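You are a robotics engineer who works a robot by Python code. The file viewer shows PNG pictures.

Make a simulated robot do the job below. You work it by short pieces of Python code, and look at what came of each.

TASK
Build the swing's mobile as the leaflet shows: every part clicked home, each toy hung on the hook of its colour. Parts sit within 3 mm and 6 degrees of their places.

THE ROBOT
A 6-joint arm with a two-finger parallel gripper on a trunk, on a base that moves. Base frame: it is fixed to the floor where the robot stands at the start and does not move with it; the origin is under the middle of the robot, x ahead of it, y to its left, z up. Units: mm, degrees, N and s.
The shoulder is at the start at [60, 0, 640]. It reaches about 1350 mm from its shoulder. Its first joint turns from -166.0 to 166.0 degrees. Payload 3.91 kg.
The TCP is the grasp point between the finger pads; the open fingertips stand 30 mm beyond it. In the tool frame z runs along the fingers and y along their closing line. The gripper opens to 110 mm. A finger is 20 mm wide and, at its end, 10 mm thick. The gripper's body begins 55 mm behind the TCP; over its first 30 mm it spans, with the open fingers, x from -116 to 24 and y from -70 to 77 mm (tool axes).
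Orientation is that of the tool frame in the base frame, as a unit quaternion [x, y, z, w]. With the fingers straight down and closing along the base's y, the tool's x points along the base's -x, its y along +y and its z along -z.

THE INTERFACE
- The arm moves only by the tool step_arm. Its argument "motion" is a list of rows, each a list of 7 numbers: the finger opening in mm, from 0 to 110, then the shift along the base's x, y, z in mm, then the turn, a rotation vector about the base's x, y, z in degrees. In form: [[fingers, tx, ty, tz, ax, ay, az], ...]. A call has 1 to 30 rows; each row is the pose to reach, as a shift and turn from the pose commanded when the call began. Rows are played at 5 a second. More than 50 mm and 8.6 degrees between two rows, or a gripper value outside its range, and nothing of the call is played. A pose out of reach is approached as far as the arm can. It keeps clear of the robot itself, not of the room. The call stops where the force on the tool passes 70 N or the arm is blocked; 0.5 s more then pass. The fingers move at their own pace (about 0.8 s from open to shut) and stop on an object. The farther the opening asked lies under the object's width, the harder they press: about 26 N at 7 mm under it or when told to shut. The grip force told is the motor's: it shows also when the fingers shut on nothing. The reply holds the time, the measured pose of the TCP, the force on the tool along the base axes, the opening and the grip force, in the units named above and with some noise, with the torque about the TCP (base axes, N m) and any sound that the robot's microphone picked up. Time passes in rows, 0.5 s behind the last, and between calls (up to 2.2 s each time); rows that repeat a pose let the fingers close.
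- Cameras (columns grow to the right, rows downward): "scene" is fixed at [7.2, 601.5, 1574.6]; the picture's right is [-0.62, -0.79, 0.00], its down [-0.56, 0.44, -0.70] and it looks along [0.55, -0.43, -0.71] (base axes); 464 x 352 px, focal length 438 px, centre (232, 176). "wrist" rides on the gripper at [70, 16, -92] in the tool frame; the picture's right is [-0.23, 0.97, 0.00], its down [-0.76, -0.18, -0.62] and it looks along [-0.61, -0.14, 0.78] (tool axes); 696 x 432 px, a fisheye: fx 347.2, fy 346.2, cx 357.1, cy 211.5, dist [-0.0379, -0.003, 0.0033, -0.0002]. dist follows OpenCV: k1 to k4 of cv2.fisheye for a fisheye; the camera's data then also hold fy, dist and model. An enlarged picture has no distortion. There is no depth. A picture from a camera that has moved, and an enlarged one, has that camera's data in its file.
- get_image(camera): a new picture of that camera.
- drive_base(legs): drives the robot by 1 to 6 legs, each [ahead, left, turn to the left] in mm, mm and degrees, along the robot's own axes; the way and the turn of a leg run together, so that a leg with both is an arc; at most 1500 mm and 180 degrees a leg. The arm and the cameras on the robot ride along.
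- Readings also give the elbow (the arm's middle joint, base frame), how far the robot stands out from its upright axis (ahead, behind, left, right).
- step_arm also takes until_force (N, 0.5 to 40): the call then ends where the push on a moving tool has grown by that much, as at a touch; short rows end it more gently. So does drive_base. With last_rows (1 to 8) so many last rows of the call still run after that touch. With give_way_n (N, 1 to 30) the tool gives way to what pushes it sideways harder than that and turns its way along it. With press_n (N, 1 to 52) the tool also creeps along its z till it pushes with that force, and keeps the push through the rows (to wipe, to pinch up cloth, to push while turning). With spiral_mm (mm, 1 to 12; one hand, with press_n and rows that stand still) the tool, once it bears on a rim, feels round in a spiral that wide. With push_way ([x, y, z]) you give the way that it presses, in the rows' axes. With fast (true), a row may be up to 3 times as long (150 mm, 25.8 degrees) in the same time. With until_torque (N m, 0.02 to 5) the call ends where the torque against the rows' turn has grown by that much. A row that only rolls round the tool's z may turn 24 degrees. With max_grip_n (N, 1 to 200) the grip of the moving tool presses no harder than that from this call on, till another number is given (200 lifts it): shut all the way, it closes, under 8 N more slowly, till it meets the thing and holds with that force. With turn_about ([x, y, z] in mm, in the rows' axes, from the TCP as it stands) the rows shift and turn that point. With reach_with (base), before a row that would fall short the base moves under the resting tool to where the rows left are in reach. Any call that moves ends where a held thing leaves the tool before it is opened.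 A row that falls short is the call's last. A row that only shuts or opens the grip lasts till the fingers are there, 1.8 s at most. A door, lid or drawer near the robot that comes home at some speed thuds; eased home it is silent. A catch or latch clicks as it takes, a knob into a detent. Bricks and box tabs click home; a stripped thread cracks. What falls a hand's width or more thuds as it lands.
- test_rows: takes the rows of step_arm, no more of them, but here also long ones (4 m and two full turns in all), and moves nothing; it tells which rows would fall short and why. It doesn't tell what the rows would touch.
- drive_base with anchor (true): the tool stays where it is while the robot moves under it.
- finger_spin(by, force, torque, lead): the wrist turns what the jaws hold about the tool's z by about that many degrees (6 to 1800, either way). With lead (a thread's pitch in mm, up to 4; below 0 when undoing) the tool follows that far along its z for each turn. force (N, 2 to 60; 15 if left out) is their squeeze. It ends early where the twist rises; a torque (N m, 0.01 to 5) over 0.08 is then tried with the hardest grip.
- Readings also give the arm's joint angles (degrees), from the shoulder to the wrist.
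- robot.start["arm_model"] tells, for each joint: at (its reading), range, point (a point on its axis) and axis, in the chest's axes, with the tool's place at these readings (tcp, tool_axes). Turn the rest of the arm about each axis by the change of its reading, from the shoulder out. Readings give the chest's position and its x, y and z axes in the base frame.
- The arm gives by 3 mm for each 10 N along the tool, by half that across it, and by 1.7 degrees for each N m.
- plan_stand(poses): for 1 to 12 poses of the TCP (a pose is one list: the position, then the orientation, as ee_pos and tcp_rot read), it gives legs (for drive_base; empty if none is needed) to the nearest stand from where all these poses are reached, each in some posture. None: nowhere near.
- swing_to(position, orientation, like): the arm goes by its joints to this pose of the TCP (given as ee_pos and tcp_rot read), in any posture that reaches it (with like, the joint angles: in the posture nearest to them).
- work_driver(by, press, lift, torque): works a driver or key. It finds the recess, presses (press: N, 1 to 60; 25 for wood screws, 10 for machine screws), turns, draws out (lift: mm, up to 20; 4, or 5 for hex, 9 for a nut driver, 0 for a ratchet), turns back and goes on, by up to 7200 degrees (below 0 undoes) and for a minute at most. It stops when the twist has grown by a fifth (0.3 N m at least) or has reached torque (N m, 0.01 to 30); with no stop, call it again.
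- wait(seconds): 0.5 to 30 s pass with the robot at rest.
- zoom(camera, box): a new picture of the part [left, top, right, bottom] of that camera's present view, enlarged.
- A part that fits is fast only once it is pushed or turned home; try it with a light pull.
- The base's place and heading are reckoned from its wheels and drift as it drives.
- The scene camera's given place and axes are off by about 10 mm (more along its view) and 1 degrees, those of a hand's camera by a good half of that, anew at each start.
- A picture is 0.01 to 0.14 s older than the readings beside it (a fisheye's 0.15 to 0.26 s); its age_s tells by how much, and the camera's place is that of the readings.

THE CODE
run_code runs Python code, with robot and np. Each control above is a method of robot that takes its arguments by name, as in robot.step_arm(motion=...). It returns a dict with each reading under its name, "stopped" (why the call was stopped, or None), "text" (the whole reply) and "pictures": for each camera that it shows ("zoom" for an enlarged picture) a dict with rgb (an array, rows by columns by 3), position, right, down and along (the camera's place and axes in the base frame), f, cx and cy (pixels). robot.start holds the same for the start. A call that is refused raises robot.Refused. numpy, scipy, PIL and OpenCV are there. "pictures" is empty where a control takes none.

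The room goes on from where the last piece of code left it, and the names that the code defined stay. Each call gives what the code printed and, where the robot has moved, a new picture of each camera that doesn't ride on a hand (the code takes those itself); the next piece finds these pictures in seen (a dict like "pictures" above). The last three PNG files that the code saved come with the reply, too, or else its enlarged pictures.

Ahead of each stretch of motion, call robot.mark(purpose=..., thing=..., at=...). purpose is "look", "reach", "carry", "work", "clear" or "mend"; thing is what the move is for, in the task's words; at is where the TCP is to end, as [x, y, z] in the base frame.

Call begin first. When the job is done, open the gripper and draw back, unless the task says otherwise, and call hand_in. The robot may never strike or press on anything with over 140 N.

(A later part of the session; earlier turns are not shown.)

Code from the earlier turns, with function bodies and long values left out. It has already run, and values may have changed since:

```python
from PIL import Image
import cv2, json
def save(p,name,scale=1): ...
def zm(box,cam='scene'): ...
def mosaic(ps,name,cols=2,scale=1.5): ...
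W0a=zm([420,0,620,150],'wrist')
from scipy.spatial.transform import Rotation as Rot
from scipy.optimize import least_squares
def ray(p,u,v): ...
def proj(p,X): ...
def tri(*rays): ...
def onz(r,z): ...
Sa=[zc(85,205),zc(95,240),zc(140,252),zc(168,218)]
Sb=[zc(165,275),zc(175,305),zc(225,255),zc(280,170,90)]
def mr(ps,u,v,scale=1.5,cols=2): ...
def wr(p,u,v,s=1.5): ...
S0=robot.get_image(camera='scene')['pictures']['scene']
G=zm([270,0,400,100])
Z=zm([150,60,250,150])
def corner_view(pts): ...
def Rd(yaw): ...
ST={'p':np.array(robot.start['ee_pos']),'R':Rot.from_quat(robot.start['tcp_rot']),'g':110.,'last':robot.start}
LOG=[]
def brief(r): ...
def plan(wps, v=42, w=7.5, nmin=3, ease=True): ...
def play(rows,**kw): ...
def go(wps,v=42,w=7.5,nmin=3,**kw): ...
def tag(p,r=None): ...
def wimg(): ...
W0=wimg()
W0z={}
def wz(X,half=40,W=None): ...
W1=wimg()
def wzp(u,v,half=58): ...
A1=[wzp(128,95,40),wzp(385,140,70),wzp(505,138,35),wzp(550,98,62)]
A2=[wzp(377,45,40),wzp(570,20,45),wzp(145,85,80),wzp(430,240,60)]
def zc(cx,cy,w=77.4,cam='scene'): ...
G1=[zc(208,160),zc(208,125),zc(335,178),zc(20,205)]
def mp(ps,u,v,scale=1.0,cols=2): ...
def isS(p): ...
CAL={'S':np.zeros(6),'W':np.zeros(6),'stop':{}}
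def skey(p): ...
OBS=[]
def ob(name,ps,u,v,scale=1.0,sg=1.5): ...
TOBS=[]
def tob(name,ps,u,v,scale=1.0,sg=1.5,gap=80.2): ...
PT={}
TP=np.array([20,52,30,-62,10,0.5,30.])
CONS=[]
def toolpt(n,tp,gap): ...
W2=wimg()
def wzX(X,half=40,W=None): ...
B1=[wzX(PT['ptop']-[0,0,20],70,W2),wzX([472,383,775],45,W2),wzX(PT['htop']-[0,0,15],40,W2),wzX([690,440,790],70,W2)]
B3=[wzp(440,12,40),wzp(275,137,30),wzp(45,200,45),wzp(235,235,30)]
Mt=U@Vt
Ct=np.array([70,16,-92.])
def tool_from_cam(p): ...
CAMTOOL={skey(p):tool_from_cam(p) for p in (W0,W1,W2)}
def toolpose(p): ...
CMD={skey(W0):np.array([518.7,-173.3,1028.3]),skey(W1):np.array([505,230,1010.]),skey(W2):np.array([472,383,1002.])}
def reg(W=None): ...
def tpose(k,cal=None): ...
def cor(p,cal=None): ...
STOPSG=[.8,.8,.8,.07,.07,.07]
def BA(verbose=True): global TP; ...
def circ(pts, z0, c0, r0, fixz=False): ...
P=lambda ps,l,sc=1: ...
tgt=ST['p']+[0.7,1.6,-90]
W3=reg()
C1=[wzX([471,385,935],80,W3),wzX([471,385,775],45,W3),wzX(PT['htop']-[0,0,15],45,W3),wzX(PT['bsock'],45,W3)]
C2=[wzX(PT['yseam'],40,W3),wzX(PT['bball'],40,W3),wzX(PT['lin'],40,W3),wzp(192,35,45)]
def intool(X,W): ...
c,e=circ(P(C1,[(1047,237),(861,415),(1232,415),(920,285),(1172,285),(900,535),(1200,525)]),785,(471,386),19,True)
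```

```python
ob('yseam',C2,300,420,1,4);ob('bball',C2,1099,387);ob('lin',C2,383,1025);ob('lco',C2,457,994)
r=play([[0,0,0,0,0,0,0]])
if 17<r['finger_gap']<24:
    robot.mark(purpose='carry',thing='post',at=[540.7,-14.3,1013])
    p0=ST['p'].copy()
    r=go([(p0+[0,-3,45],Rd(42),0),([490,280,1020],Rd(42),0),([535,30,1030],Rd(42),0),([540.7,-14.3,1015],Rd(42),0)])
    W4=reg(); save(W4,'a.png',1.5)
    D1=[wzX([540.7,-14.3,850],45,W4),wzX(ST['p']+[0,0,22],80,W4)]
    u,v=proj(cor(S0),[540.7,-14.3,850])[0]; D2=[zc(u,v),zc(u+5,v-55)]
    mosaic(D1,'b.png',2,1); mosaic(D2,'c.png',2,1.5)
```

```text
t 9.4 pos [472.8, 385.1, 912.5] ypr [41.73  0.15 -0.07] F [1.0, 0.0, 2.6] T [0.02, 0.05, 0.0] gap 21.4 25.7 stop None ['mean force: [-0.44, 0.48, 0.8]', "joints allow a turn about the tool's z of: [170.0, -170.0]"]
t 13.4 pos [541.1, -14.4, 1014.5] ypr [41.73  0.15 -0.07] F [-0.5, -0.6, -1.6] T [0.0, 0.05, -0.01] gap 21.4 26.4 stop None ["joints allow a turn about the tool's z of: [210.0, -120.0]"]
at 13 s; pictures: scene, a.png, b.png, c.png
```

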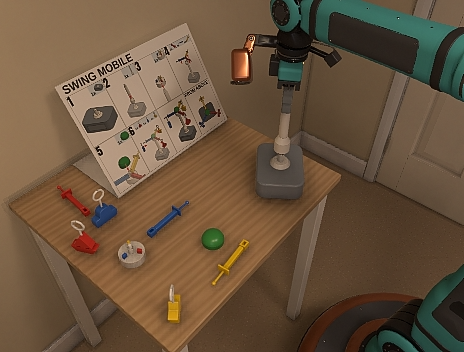

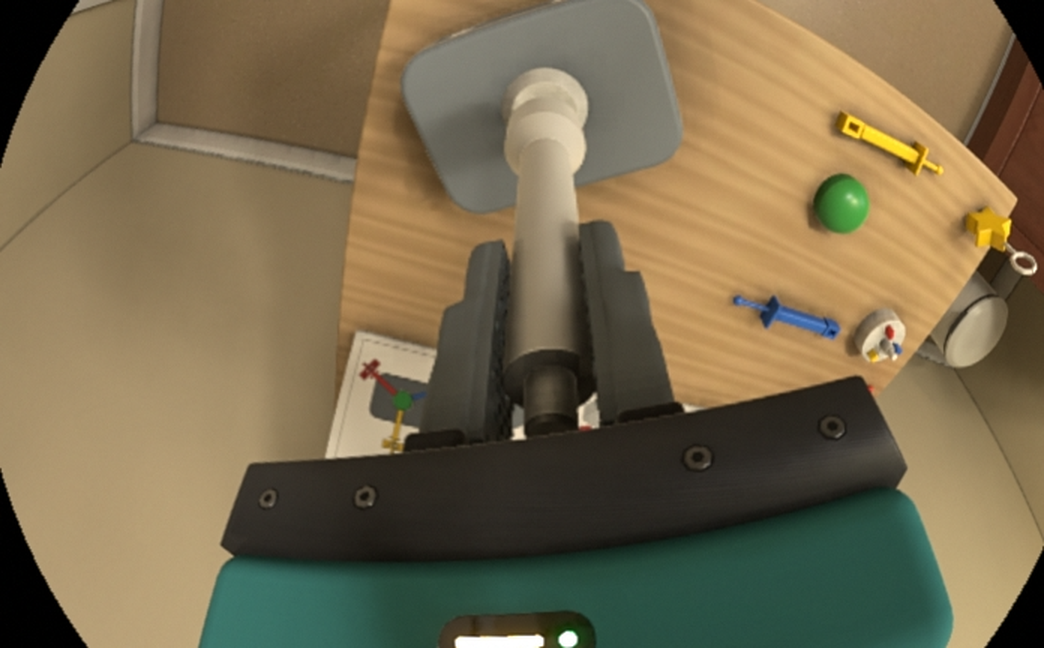

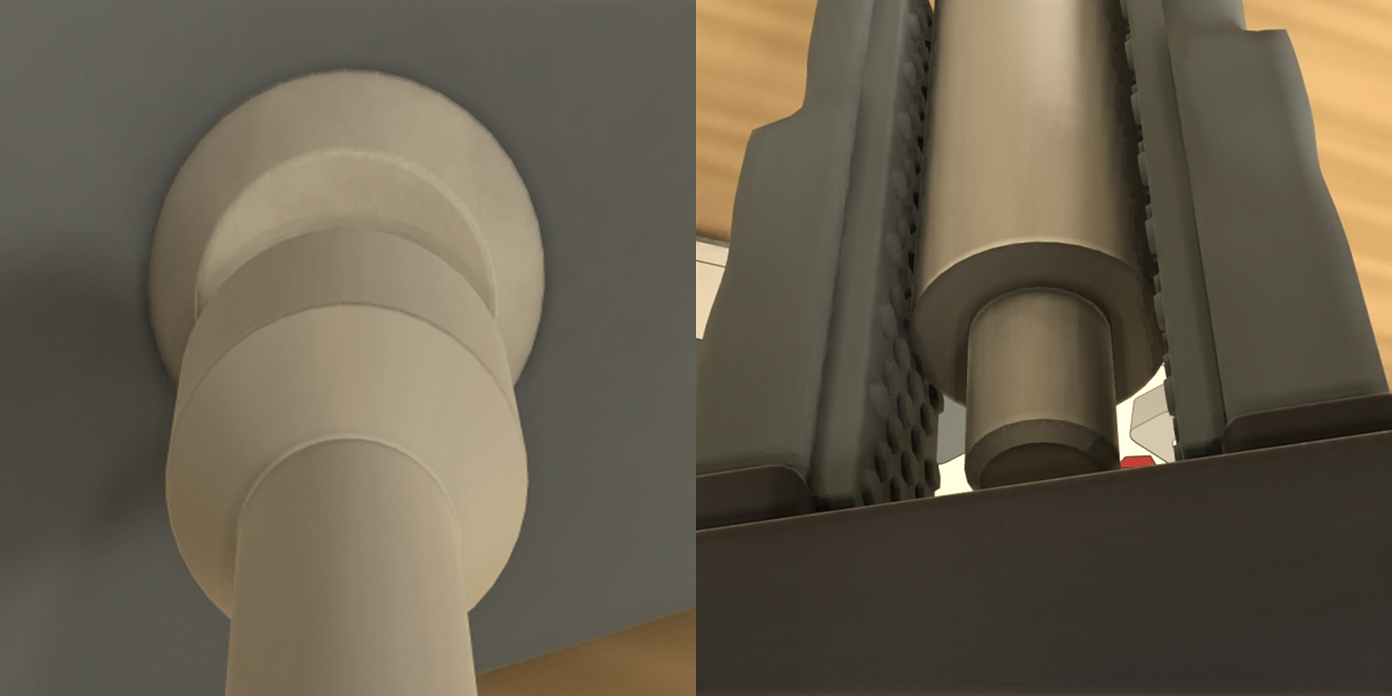

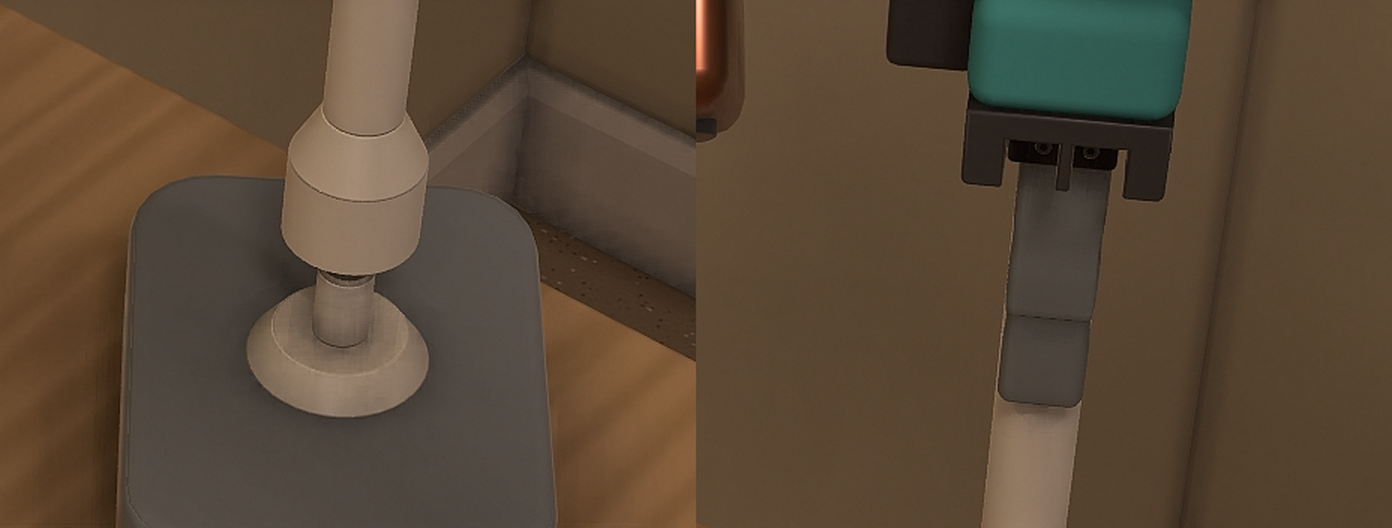

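```python
D3=[wzp(592,95,45),wzp(525,210,45),wzp(588,225,28),wzp(662,162,33)]
mosaic(D3,'a.png',2,1)
D4=[wzp(362,70,105),wzp(560,135,30),wzp(255,240,35),wzp(566,85,20)]
mosaic(D4,'b.png',2,1)
colW=P(D1,[(148,275),(348,69),(544,270),(208,130),(490,130),(170,368),(520,375)])
colS=P(D2,[(247,348),(337,417),(429,360),(275,395),(400,399)],1.5)
ftW=P(D1,[(348,303),(166,485),(527,485),(218,358),(475,358),(205,590),(495,585)])
ftS=P(D2,[(287,153),(355,202),(429,163),(308,188),(408,192)],1.5)
fbW=P(D1,[(348,227),(255,255),(440,255),(205,305),(492,310)])
fbS=P(D2,[(350,274),(300,258),(402,261)],1.5)
for n,l,z,r_ in[('col',colW+colS,816,26),('ft',ftW+ftS,887,19),('fb',fbW+fbS,862,19)]: print(n,circ(l,z,(541,-14),r_))
print(circ(colW,816.5,(541,-14),26,True),circ(colS,816.5,(541,-14),26,True))
print(tpose(W4)[0],CAMTOOL[skey(W4)][0])
```

```text
col (array([540.49, -13.97,  25.65, 816.67]), np.float64(1.0838951962891485))
ft (array([541.29, -14.08,  18.97, 888.22]), np.float64(0.6590053118169976))
fb (array([541.56, -13.89,  20.44, 864.41]), np.float64(0.5465612031424207))
(array([540.28, -14.08,  25.65, 816.5 ]), np.float64(0.15996344317451872)) (array([540.74, -13.94,  25.55, 816.5 ]), np.float64(0.8469094514146676))
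[ 540.94  -14.36 1014.73] [ 540.78  -14.32 1014.96]
at 13 s; pictures: a.png, b.png
```

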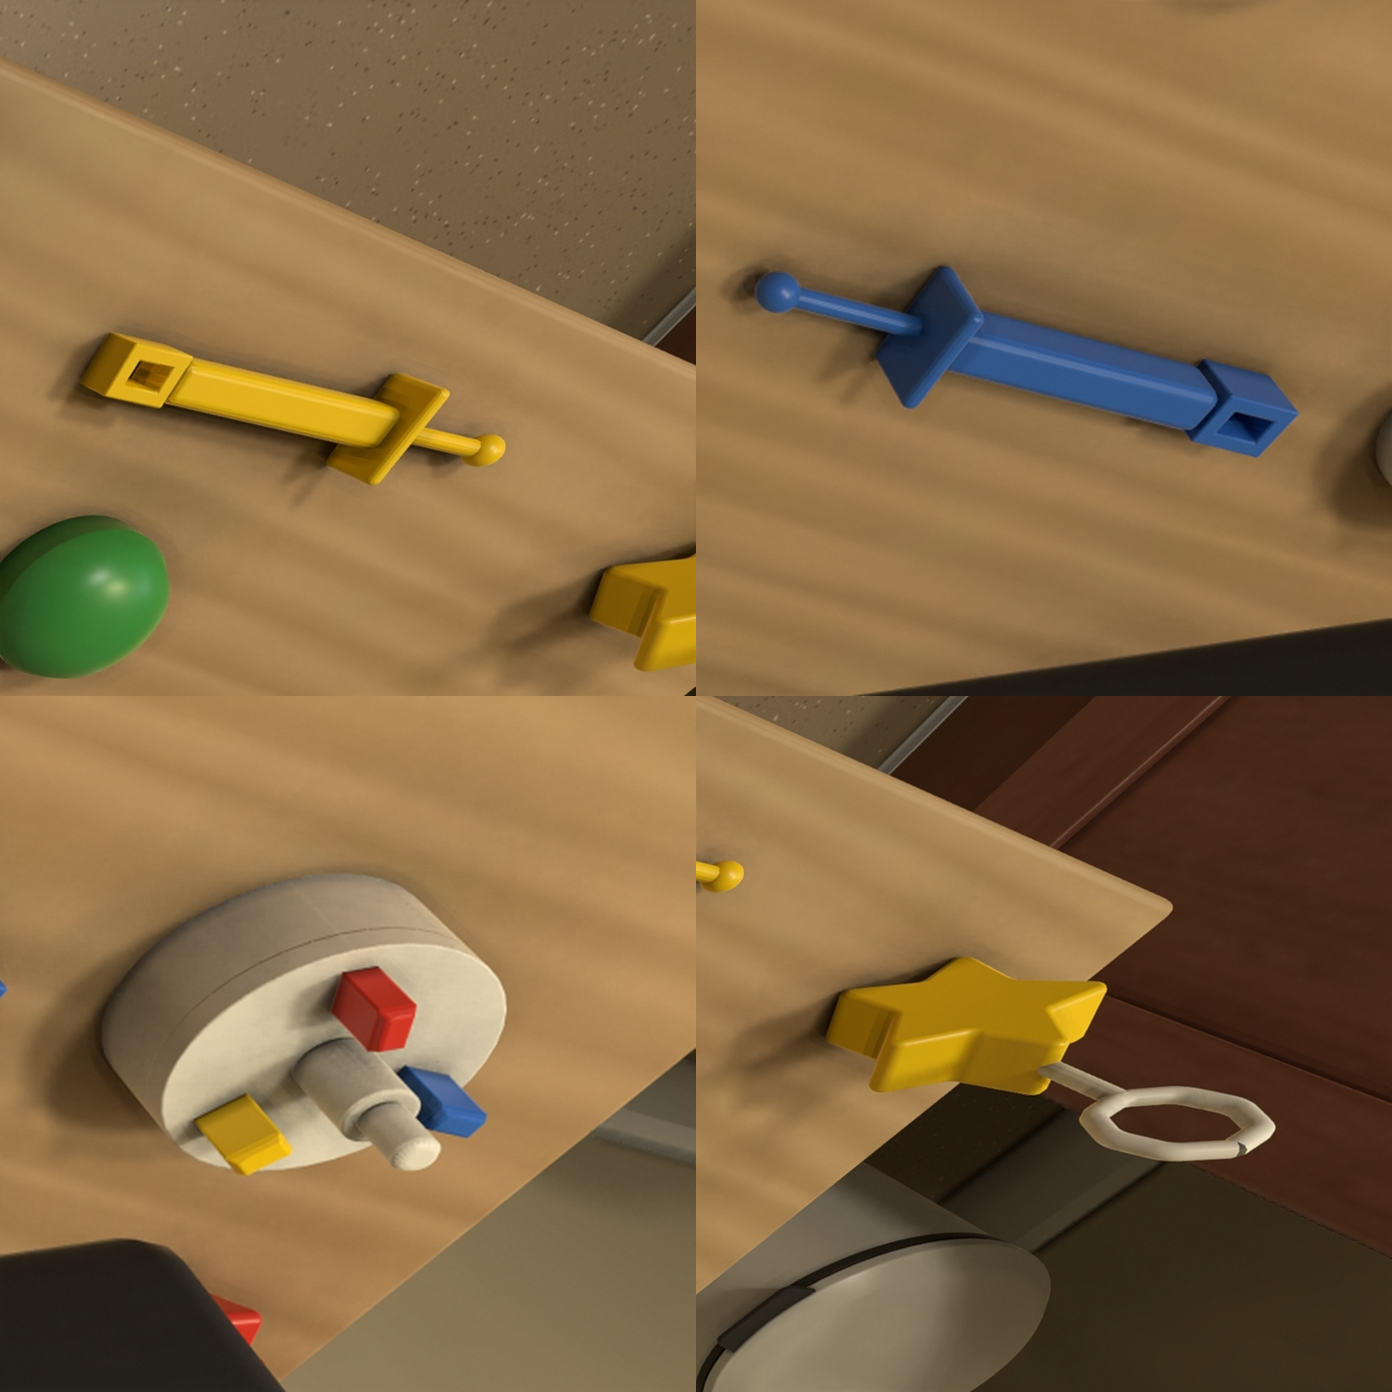

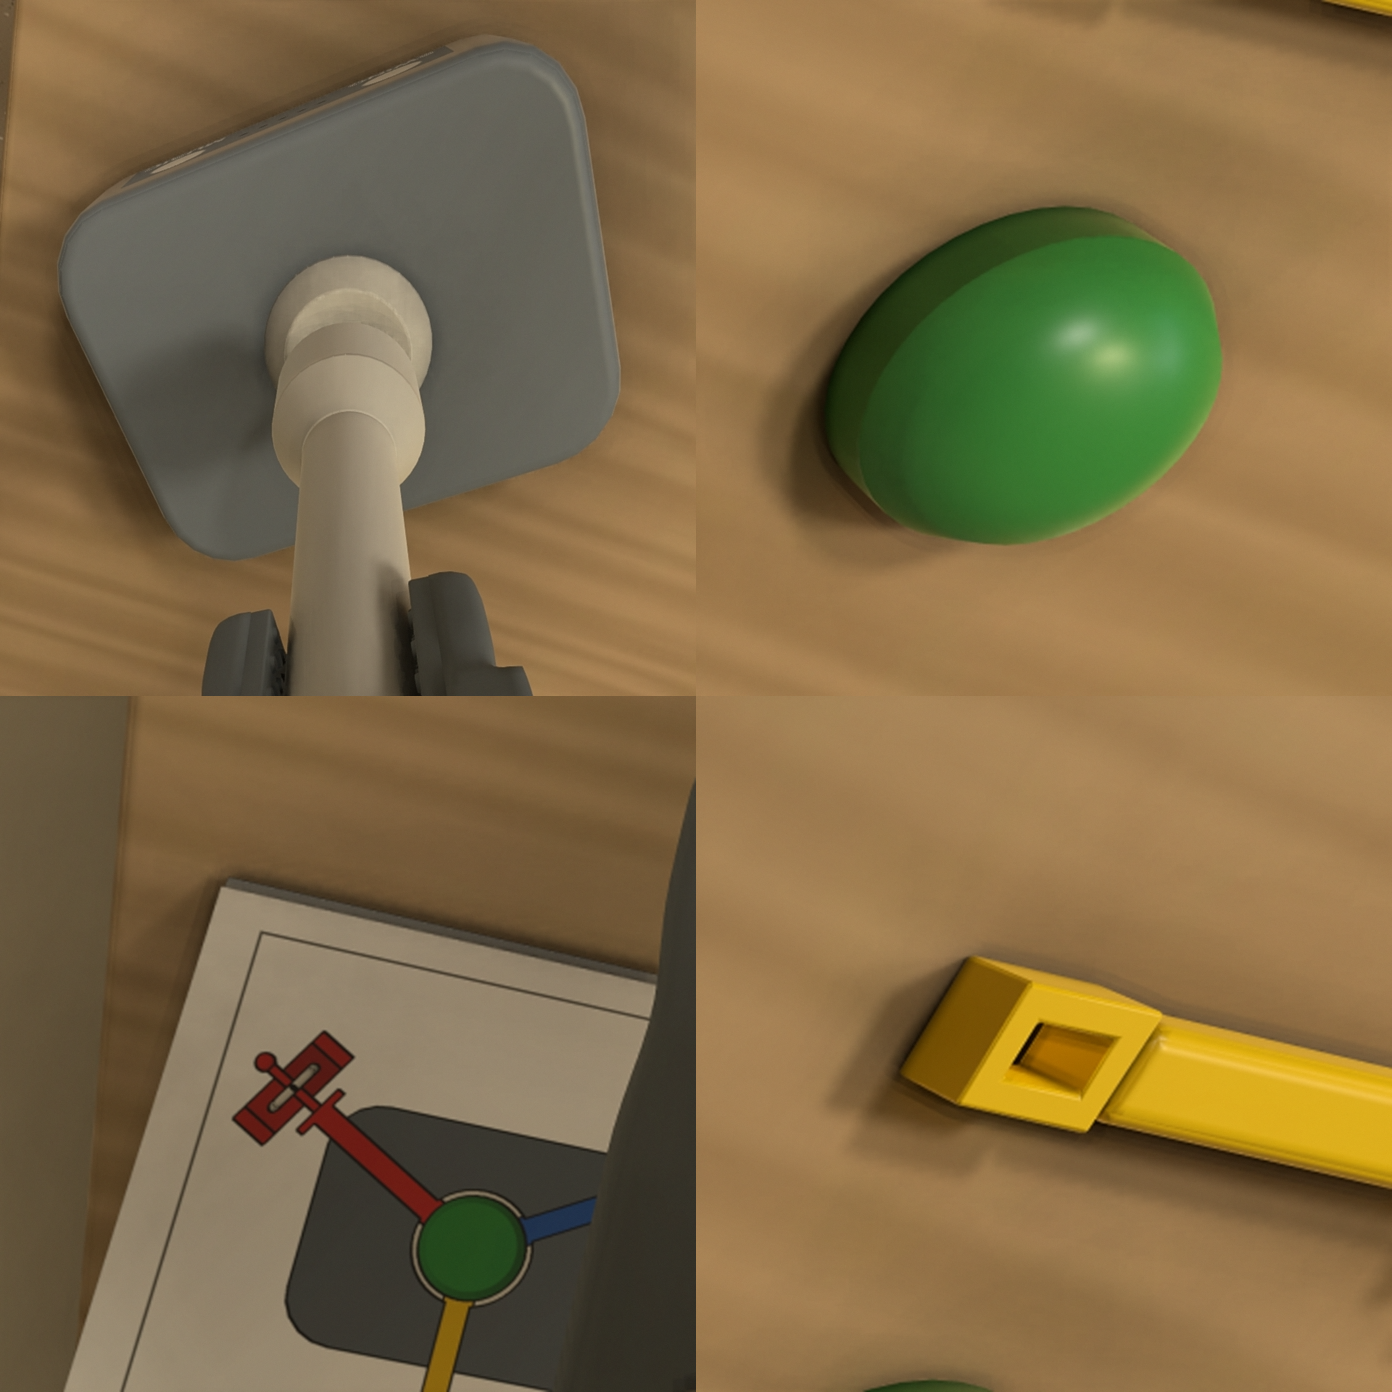

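```python
ob('ysock',D3,148,375,1,1.5);ob('ysock',D4,1062,1059,1,2.5);ob('yball',D3,484,450);ob('yball',Sb,246,1044,1.5,1.5);ob('yball',D3,723,876,1,2)
ob('bball',D3,777,292);ob('bsock',D3,1244,429);ob('htop',D3,421,1155,1,2);ob('yseam',D3,1243,1149,1,2.5)
ob('lin2',D4,261,932);ob('lin2',B3,348,943);ob('lin2',Z,659,462,2,1)
BA()
robot.mark(purpose='work',thing='post',at=[540.3,-14.3,977])
rows=[[0,-0.7,0,-6,0,0,0]]+[[0,-0.7,0,-z,0,0,0] for z in (11,15,19,23,27,31,34,37,40,43)]
r=play(rows,until_force=8)
```

```text
cost 49.17066455480109 S [13.91  8.69 -9.97  0.79  0.82  0.16] [2.48 1.88 1.92 0.11 0.15 0.11] 
W [ -2.45  -3.35 -18.82  -0.54  -0.34  -0.08] [0.25 0.8  1.23 0.18 0.09 0.06] 
tp [ 23.53  46.07  25.26 -64.55   9.61   1.2   29.98]
  stop [ 471.05  384.24 1000.48] ee [ 0.65 -0.14 -0.18] cam [-1.38  0.5  -0.16] cmd [ 0.95 -1.24  1.52] [ 0.01 -0.01 -0.08]
  stop [472.2  385.37 912.36] ee [ 0.4  -0.37  0.04] cam [1.25 1.04 0.62] cmd [ 0.5  -0.77 -0.36] [-0.03 -0.08  0.01]
  stop [ 506.34  231.91 1011.18] ee [-0.34 -2.11  0.72] cam [0.05 0.42 1.25] cmd [-1.34 -1.91 -1.18] [0.07 0.08 0.06]
  stop [ 520.14 -172.88 1028.52] ee [-1.44 -0.42 -0.22] cam [ 0.54  0.13 -0.56] cmd [-1.44 -0.42 -0.22] [-0. -0.  0.]
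  stop [ 540.82  -14.73 1015.42] ee [ 0.28  0.33 -0.92] cam [-0.04  0.41 -0.46] cmd [-0.12  0.43 -0.42] [ 0.02  0.02 -0.03]
bball [615.3 225.8 767.2]; bring [698.  406.1 845.4]; bsock [590.1 342.6 773.9]; htop [561.3 409.8 806.9]; lco [736.8 349.9 764.4]; lin [741.2 341.2 771.2]; lin2 [818.3 -53.6 771.3]; peg [541.  -14.1 849.2]; ptop [472.1 386.2 950. ]; rseam [645.2 480.7 860.4]; rsock [743.9 434.4 773.1]; tco [ 447.3 -154.4  758.6]; yball [393.1 312.2 768. ]; yseam [386.6 413.3 861.2]; ysock [428.4 199.  774.4]
[('yseam', 'W', [-1.5, 2.5]), ('htop', 'W', [-0.2, 4.1]), ('yseam', 'W', [3.9, -4.9]), ('yseam', 'W', [-2.8, 1.8]), ('f+-', 'W', [-4.9, -0.9]), ('f--', 'W', [-6.1, 2.2]), ('f++', 'W', [3.5, -1.2]), ('f+-', 'W', [6.2, -2.8]), ('f--', 'W', [6.4, -2.2]), ('f++', 'W', [-10.9, 2.9]), ('f--', 'W', [6.5, 0.4])]
t 16.2 pos [540.8, -15.1, 977.1] ypr [41.94  0.06 -0.47] F [4.5, -3.8, -1.3] T [0.01, -0.02, 0.02] gap 21.3 25.9 stop stopped in row 11: the force on the tool changed by as much as was asked; the commanded pose now lies on the row's line, as far along as the tool got ["joints allow a turn about the tool's z of: [210.0, -120.0]", 'heard: snap', "stopped in row 11: the force on the tool changed by as much as was asked; the commanded pose now lies on the row's line, as far along as the tool got"]
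at 16 s; pictures: scene
```

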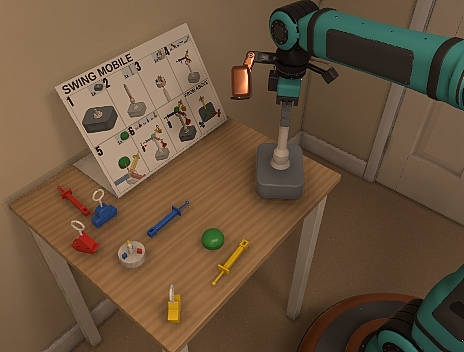

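```python
u,v=proj(cor(S0),[540.7,-14.3,840])[0]; a=zc(u,v,60)
robot.mark(purpose='work',thing='post',at=[540.8,-15.1,979])
r=play([[0,0,0,0.8,0,0,0],[0,0,0,1.5,0,0,0],[0,0,0,1.5,0,0,0],[0,0,0,1.5,0,0,0]])
b=zc(u,v,60); mosaic([a,b],'a.png',2,1.5)
```

```text
t 17.1 pos [540.9, -15.2, 977.1] ypr [41.94 -0.02 -0.25] F [2.9, -4.4, -3.7] T [-0.16, -0.24, -0.02] gap 21.3 25.9 stop None ['mean force: [3.69, -4.43, -4.2]', "joints allow a turn about the tool's z of: [210.0, -120.0]"]
at 17 s; pictures: scene, a.png
```

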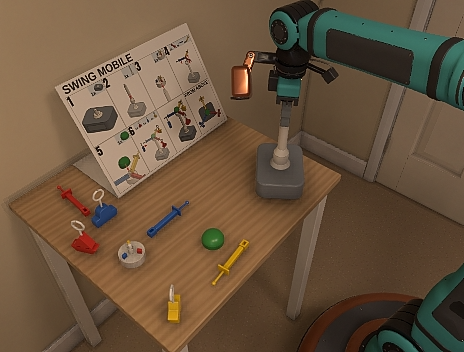

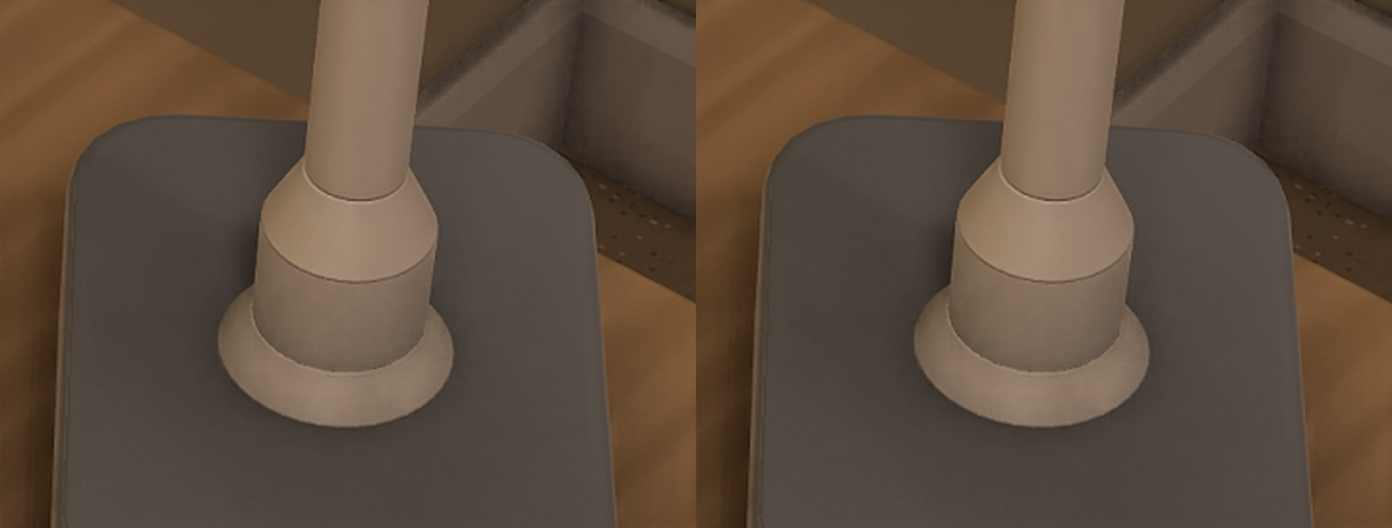

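```python
ST['p']=np.array([540.0,-14.3,979.0]); ST['R']=Rd(42)
def play(rows,**kw):
    rows=np.array(rows,float)
    r=robot.step_arm(motion=rows.tolist(),**kw); ST['last']=r; LOG.append(r)
    if any(k in kw for k in('press_n','give_way_n')):
        ST['p']=np.array(r['ee_pos']); ST['g']=rows[-1,0]; ST['R']=Rot.from_rotvec(rows[-1,4:],degrees=True)*ST['R']
    elif r['stopped']:
        full=np.vstack([np.r_[ST['g'],np.zeros(6)],rows]); t=np.linspace(0,len(rows),len(rows)*50+1)
        Y=np.stack([np.interp(t,np.arange(len(full)),full[:,j]) for j in range(7)],1)
        i=np.argmin(np.linalg.norm(ST['p']+Y[:,1:4]-r['ee_pos'],axis=1))
        ST['p']=ST['p']+Y[i,1:4]; ST['R']=Rot.from_rotvec(Y[i,4:],degrees=True)*ST['R']; ST['g']=Y[i,0]
    else:
        ST['g']=rows[-1,0]; ST['p']=ST['p']+rows[-1,1:4]; ST['R']=Rot.from_rotvec(rows[-1,4:],degrees=True)*ST['R']
    brief(r); return r
def Z_(ps,l,z,sc=1): return np.array([onz(ray(cor(p),u,v),z) for p,u,v in P(ps,l,sc)])
def ang(a,b): d=np.array(b)-np.array(a); return np.degrees(np.arctan2(d[1],d[0]))
for l in ([(280,548),(540,466)],[(75,325),(165,515)],[(587,130),(619,365)]):
    q=Z_(D4,l,814.5); print(q[:,:2].ravel(),ang(*q))
q=Z_(W0a,[(360,865),(660,550)],814.5,1.5); print(ang(*q))
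q=Z_(Sb,[(870,660),(862,850)],815.5,1.5); print(ang(*q))
q=Z_(Sb,[(1218,680),(1231,850)],815.5,1.5); print(ang(*q))
def T_(*l): return tri(*[ray(cor(p),u,v) for p,u,v in [mp(*a) for a in l]])
rp=T_((A1,317,1035),(B1,319,924),(C1,303,928),(D3,393,1030)); yp=T_((B1,269,1129),(A1,273,1242),(D3,262,1156)); bp=Z_(A1,[(501,1128)],rp[0][2])[0]
hc=PT['htop']
print(rp,yp,bp,[(ang(hc,x),np.linalg.norm((x-hc)[:2])) for x in (rp[0],yp[0],bp)])
print('hub top',circ(P(B1,[(156,990),(350,812),(370,1180),(215,868),(480,1148)])+P(A1,[(128,1135),(400,909),(548,1045),(275,1274),(230,968)])+P(Sa,[(151,808),(255,889),(391,776),(290,694)],1.5)+P(D3,[(163,1110),(420,944),(507,1010),(300,1167),(280,985)]),782,(561,411),28))
```

```text
[612.4   -1.86 543.58  61.16] 137.51905545301278
[575.49 -90.51 620.34 -42.62] 46.87970540180109
[460.75  15.69 505.2   63.22] 46.91951819134438
138.39018109108994
137.0701510976353
137.4285996267754
(array([548.07, 397.14, 791.96]), [0.2, 0.2, 0.2, 0.3]) (array([579.64, 404.84, 792.31]), [0.3, 0.2, 0.4]) [557.41 428.71 791.96] [(np.float64(-136.23008263030397), np.float64(18.36792518185185)), (np.float64(-15.282358354751892), np.float64(18.97797058114223)), (np.float64(101.76678432622398), np.float64(19.267956208371217))]
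hub top (array([561.31, 409.94,  28.72, 781.56]), np.float64(1.2747013265000895))
at 17 s; pictures: none, as the robot has not moved
```

```python
Wx=reg()
Hs=zc(285,75,130); save(Hs,'a.png',3)
def overlay(p,polys,name=None,scale=2,col=(0,255,255)):
    im=cv2.resize(p['rgb'],None,fx=scale,fy=scale,interpolation=cv2.INTER_CUBIC); c=cor(p)
    for pl in polys:
        uv=proj(c,np.array(pl))*scale-0.5
        if len(uv)==1: cv2.circle(im,tuple(int(round(x)) for x in uv[0]),3,col,1,cv2.LINE_AA)
        else: cv2.polylines(im,[np.round(uv*16).astype(np.int32)],False,col,1,cv2.LINE_AA,4)
    if name: Image.fromarray(im).save(name)
    return im
def boxp(lo,hi):
    import itertools
    V=np.array(list(itertools.product(*zip(lo,hi))),float)
    return [V[[i,j]] for i in range(8) for j in range(i+1,8) if bin(i^j).count('1')==1]
HAND=[([-24,-58,-100],[24,58,-55]),([-48,-22,-100],[-24,22,-62]),([-116,-5,-135],[-72,60,-75]),([58,0,-125],[95,32,-85])]
def handpolys(a,R): return [a+R.apply(e) for lo,hi in HAND for e in boxp(lo,hi)]
overlay(Hs,handpolys(*tpose(Wx)),'a.png',2.5)
overlay(G,handpolys(*tpose(W0)),'b.png',2.5);
```

```text
at 17 s; pictures: a.png, b.png
```

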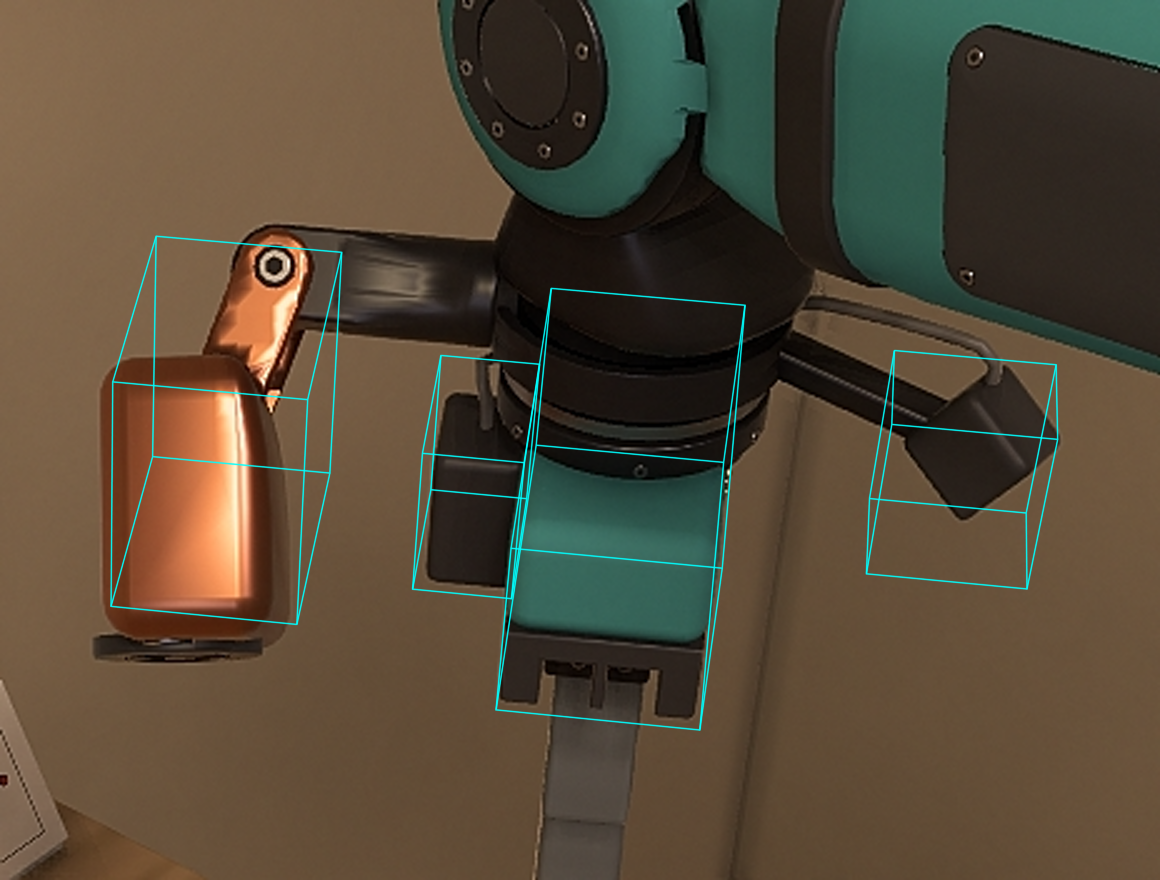

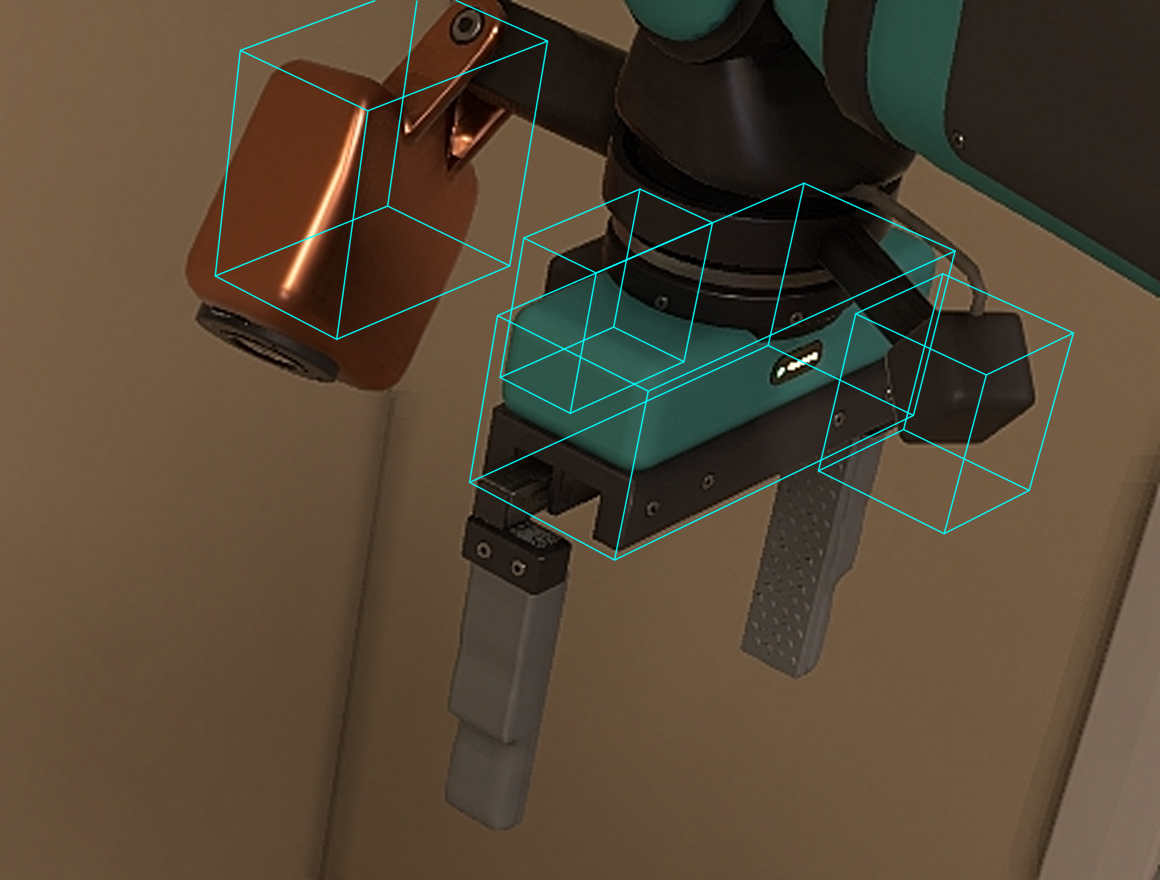

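```python
def tray(p,u,v,W):
    o,d=ray(cor(p),u,v); a,R=tpose(W); return R.inv().apply(o-a),R.inv().apply(d)
print(tri(tray(Hs,178/2.5,652/2.5,Wx),tray(G,265/2.5,350/2.5,W0)),tri(tray(Hs,274/2.5,266/2.5,Wx),tray(G,466/2.5,23/2.5,W0)))
BL=PT['lco']; d=PT['lin2']-PT['lin']; d/=np.linalg.norm(d)
o,r_=ray(cor(S0),54.7,87.2); TL=o+r_*((BL-o)@d)/(r_@d); print('TL',TL,np.linalg.norm(TL-BL),d)
o,r_=ray(cor(S0),186.3,22.5); BR=BL+d*420; TR=o+r_*((BR-o)@d)/(r_@d); print('TR',TR,BR)
c1=Z_(G1,[(772,790),(1160,535)],760,1.5); print(c1, ang(*c1)); print(Z_(Z,[(680,437)],760,2))
print('red ball',Z_(Sa,[(113,104)],767.5,1.5),'rsock',PT['rsock'])
print('cloud',Z_(Sa,[(467,470),(632,345),(412,420)],762,1.5)); print('boat',Z_(Sa,[(1028,392),(880,361)],760,1.5))
print('cap',circ(P(D4,[(1065,206),(900,280),(826,410),(960,235)])+P(Sb,[(240,750),(170,728),(310,728)],1.5)+P(A2,[(340,148),(250,175),(440,183)]),760,(482,245),26,True))
print('captop',circ(P(D4,[(1120,236),(950,295),(858,445),(1040,250)])+P(Sb,[(240,721),(175,703),(310,700)],1.5)+P(A2,[(340,160),(250,187),(440,192)]),772,(482,245),26))
```

```text
(array([-100.86,   53.97,  -58.91]), [0.6, 0.6]) (array([ -86.2 ,   10.65, -138.88]), [0.0, 0.0])
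TL [ 883.22  378.59 1024.71] 300.05236204099805 [ 0.19 -0.98  0.  ]
TR [ 963.67  -33.63 1024.97] [817.32 -62.27 764.46]
[[888.81 571.33 760.  ]
 [918.13 448.39 760.  ]] -76.58705767368389
[[836.4  -78.28 760.  ]]
red ball [[860.91 451.24 767.5 ]] rsock [743.92 434.36 773.06]
cloud [[683.18 432.44 762.  ]
 [694.54 378.14 762.  ]
 [707.55 436.06 762.  ]]
boat [[623.81 475.07 760.  ]
 [655.46 499.71 760.  ]]
cap (array([485.39, 244.11,  25.49, 760.  ]), np.float64(0.5973473504389055))
captop (array([485.67, 243.84,  25.9 , 772.52]), np.float64(0.6775417050159014))
at 17 s; pictures: none, as the robot has not moved
```

```python
HAND=[([-24,-60,-105],[24,60,-55]),([-48,-24,-105],[-24,24,-62]),([-120,10,-142],[-70,78,-55]),([-100,-12,-160],[-30,25,-115]),([58,0,-130],[98,34,-88]),([-45,-45,-260],[45,45,-100])]
def fingers(g): return [([-10,g/2,0],[10,g/2+10,30]),([-10,-g/2-10,0],[10,-g/2,30]),([-12,g/2,-60],[12,g/2+16,3]),([-12,-g/2-16,-60],[12,-g/2,3])]
def cloudbox(c,yaw,hx,hy,z0,z1,st=3):
    g=np.array(np.meshgrid(np.linspace(-hx,hx,int(2*hx/st)+2),np.linspace(-hy,hy,int(2*hy/st)+2),np.linspace(z0,z1,int((z1-z0)/st)+2))).reshape(3,-1).T
    return Rot.from_euler('z',yaw,degrees=True).apply(g)+[c[0],c[1],0]
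def toy(c,yaw,top=863,bh=815): return np.vstack([cloudbox(c,yaw,32,11,760,bh),cloudbox(c,yaw,3,3,bh,top-36),cloudbox(c,yaw,18,3,top-36,top)])
uu,vv=np.meshgrid(np.linspace(0,1,80),np.linspace(0,1,60)); uu=uu.ravel()[:,None]; vv=vv.ravel()[:,None]
OBST={'leaflet':np.vstack([BL+uu*(BR-BL)+vv*(TL-BL),BL+uu*(BR-BL)+vv*np.array([150,29,0])]),
 'wall':np.array([889,571,760])+(uu*2-0.4)*np.array([139,-584,0])+vv*[0,0,600],
 'cloud':toy((698,406),-78.2),'boat':toy((645,481),38),'star':toy((386.6,413.3),-42),
 'cap':cloudbox((485.5,244),0,26,26,760,790),'blue':cloudbox((602,284),-78,66,15,760,780),'yellow':cloudbox((411,255),107,66,15,760,780),'red':cloudbox((802,443),8,66,15,760,780),
 'base':cloudbox((540.7,-14.3),47.2,50,66,760,817,6),'post':cloudbox((540.7,-14.3),0,11,11,817,1016)}
def clear(a,R,g,skip=(),extra=[]):
    out={}
    for n,X in OBST.items():
        if n in skip: continue
        Y=R.inv().apply(X-a)
        out[n]=round(float(min(np.linalg.norm(np.maximum(np.maximum(np.array(lo)-Y,Y-np.array(hi)),0),axis=1).min() for lo,hi in HAND+fingers(g)+extra)),1)
    return {k:v for k,v in out.items() if v<45}
def clearpath(rows,skip=(),extra=[]):
    out={}; full=np.vstack([np.r_[ST['g'],np.zeros(6)],rows])
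    for i in range(len(rows)):
        for t in (.33,.66,1):
            r=full[i]*(1-t)+full[i+1]*t
            for k,v in clear(ST['p']+r[1:4],Rot.from_rotvec(r[4:],degrees=True)*ST['R'],r[0],skip,extra).items():
                if v<out.get(k,(99,))[0]: out[k]=(v,i)
    return out
for y in (-70,-60,-50,-40,-30): print(y,clear(np.array([561.3,409.9,794]),Rd(y),76))
```

```text
-70 {'cloud': 43.6, 'boat': 22.7}
-60 {'cloud': 30.0, 'boat': 22.6}
-50 {'cloud': 13.1, 'boat': 23.5}
-40 {'cloud': 0.0, 'boat': 22.4, 'blue': 40.4}
-30 {'cloud': 0.0, 'boat': 23.2, 'blue': 32.8}
at 17 s; pictures: none, as the robot has not moved
```

```python
robot.mark(purpose='clear',thing='post',at=[540,-14,1060])
p0=ST['p'].copy()
r=play([[40,0,0,0,0,0,0]])
rows=plan([(p0+[0,0,50],Rd(42),56),(p0+[0,25,88],Rd(36),70),([545,200,1030],Rd(-10),76),([561.3,400,910],Rd(-56),76),([561.3,409.9,860],Rd(-60),76)])
print(len(rows),clearpath(rows),robot.test_rows(motion=rows.tolist())['text'])
robot.mark(purpose='reach',thing='hub',at=[561.3,409.9,794])
r=play(rows)
W5=reg(); save(W5,'a.png',1.5)
E1=[wzX(PT['htop']-[0,0,18],65,W5),wzX(PT['bsock'],40,W5),wzX(PT['bball'],40,W5),wzX(PT['bring'],60,W5)]
mosaic(E1,'b.png',2,1)
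```

```text
t 18.6 pos [541.0, -13.8, 976.7] ypr [41.84  0.12 -0.32] F [0.1, -0.1, 0.0] T [-0.03, 0.03, -0.01] gap 39.9 0.1 stop None ['mean force: [0.53, -1.52, 0.25]', "joints allow a turn about the tool's z of: [210.0, -120.0]"]
18 {'post': (4.8, 0), 'boat': (32.5, 17)} every row is in reach
t 22.7 pos [560.8, 411.2, 860.2] ypr [-59.85  -0.1    0.06] F [0.0, 0.1, 0.5] T [0.01, 0.0, 0.01] gap 75.2 0.0 stop None ["joints allow a turn about the tool's z of: [70.0, -270.0]"]
at 23 s; pictures: scene, a.png, b.png
```

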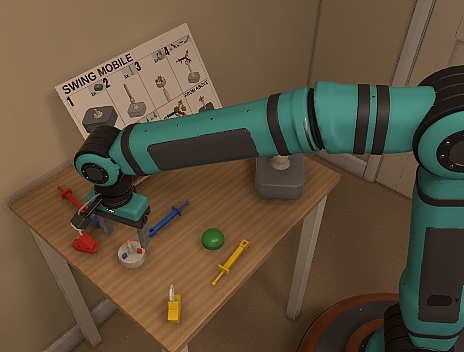

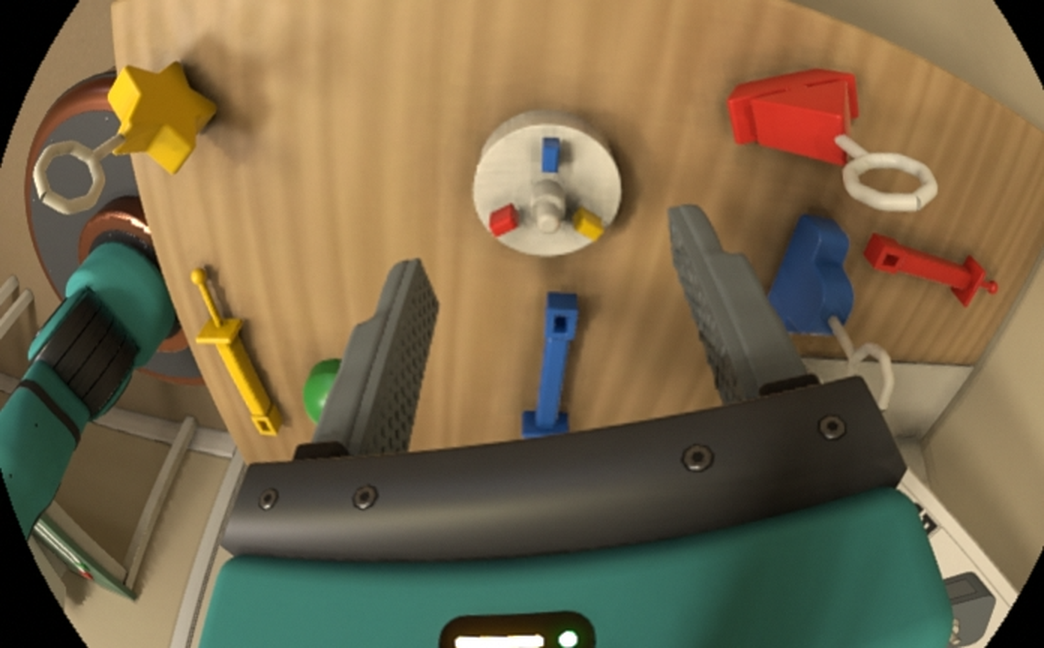

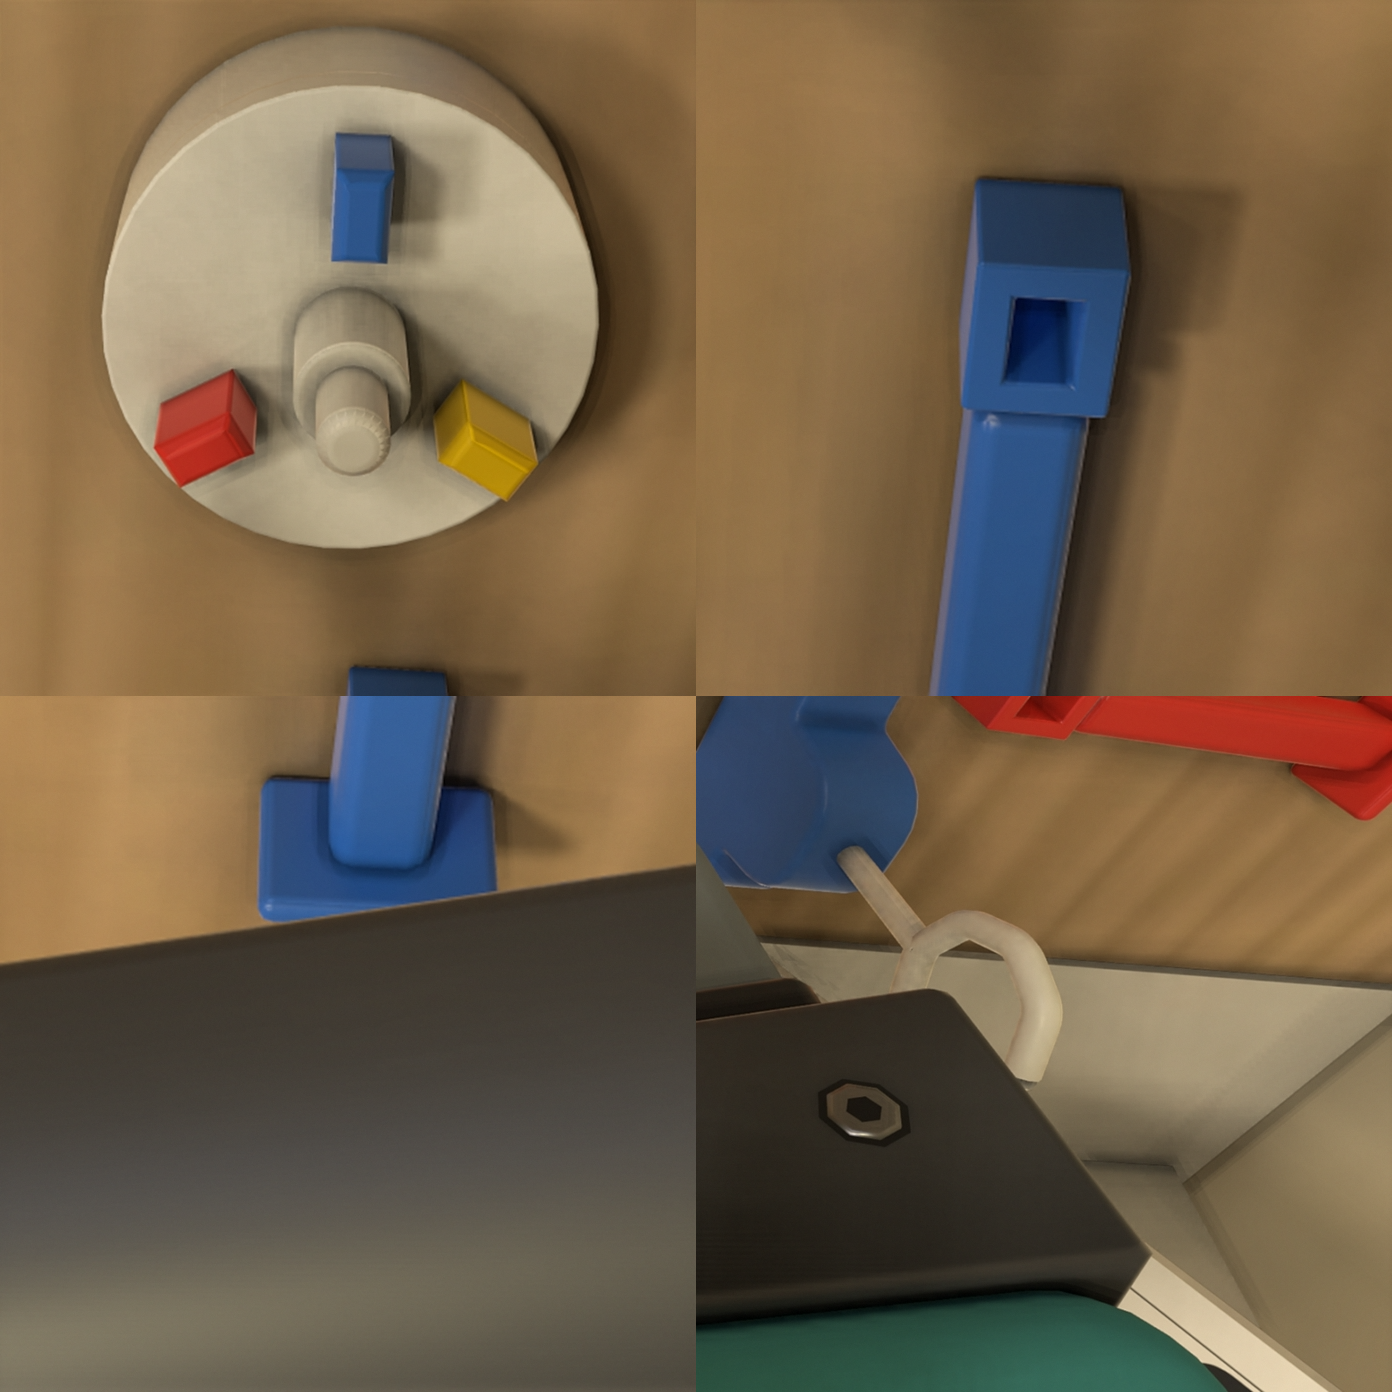

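```python
E2=[wzp(620,180,50),wzp(555,95,72),wzp(75,95,66),wzp(157,235,60)]
mosaic(E2,'a.png',2,1)
```

```text
at 23 s; pictures: a.png
```

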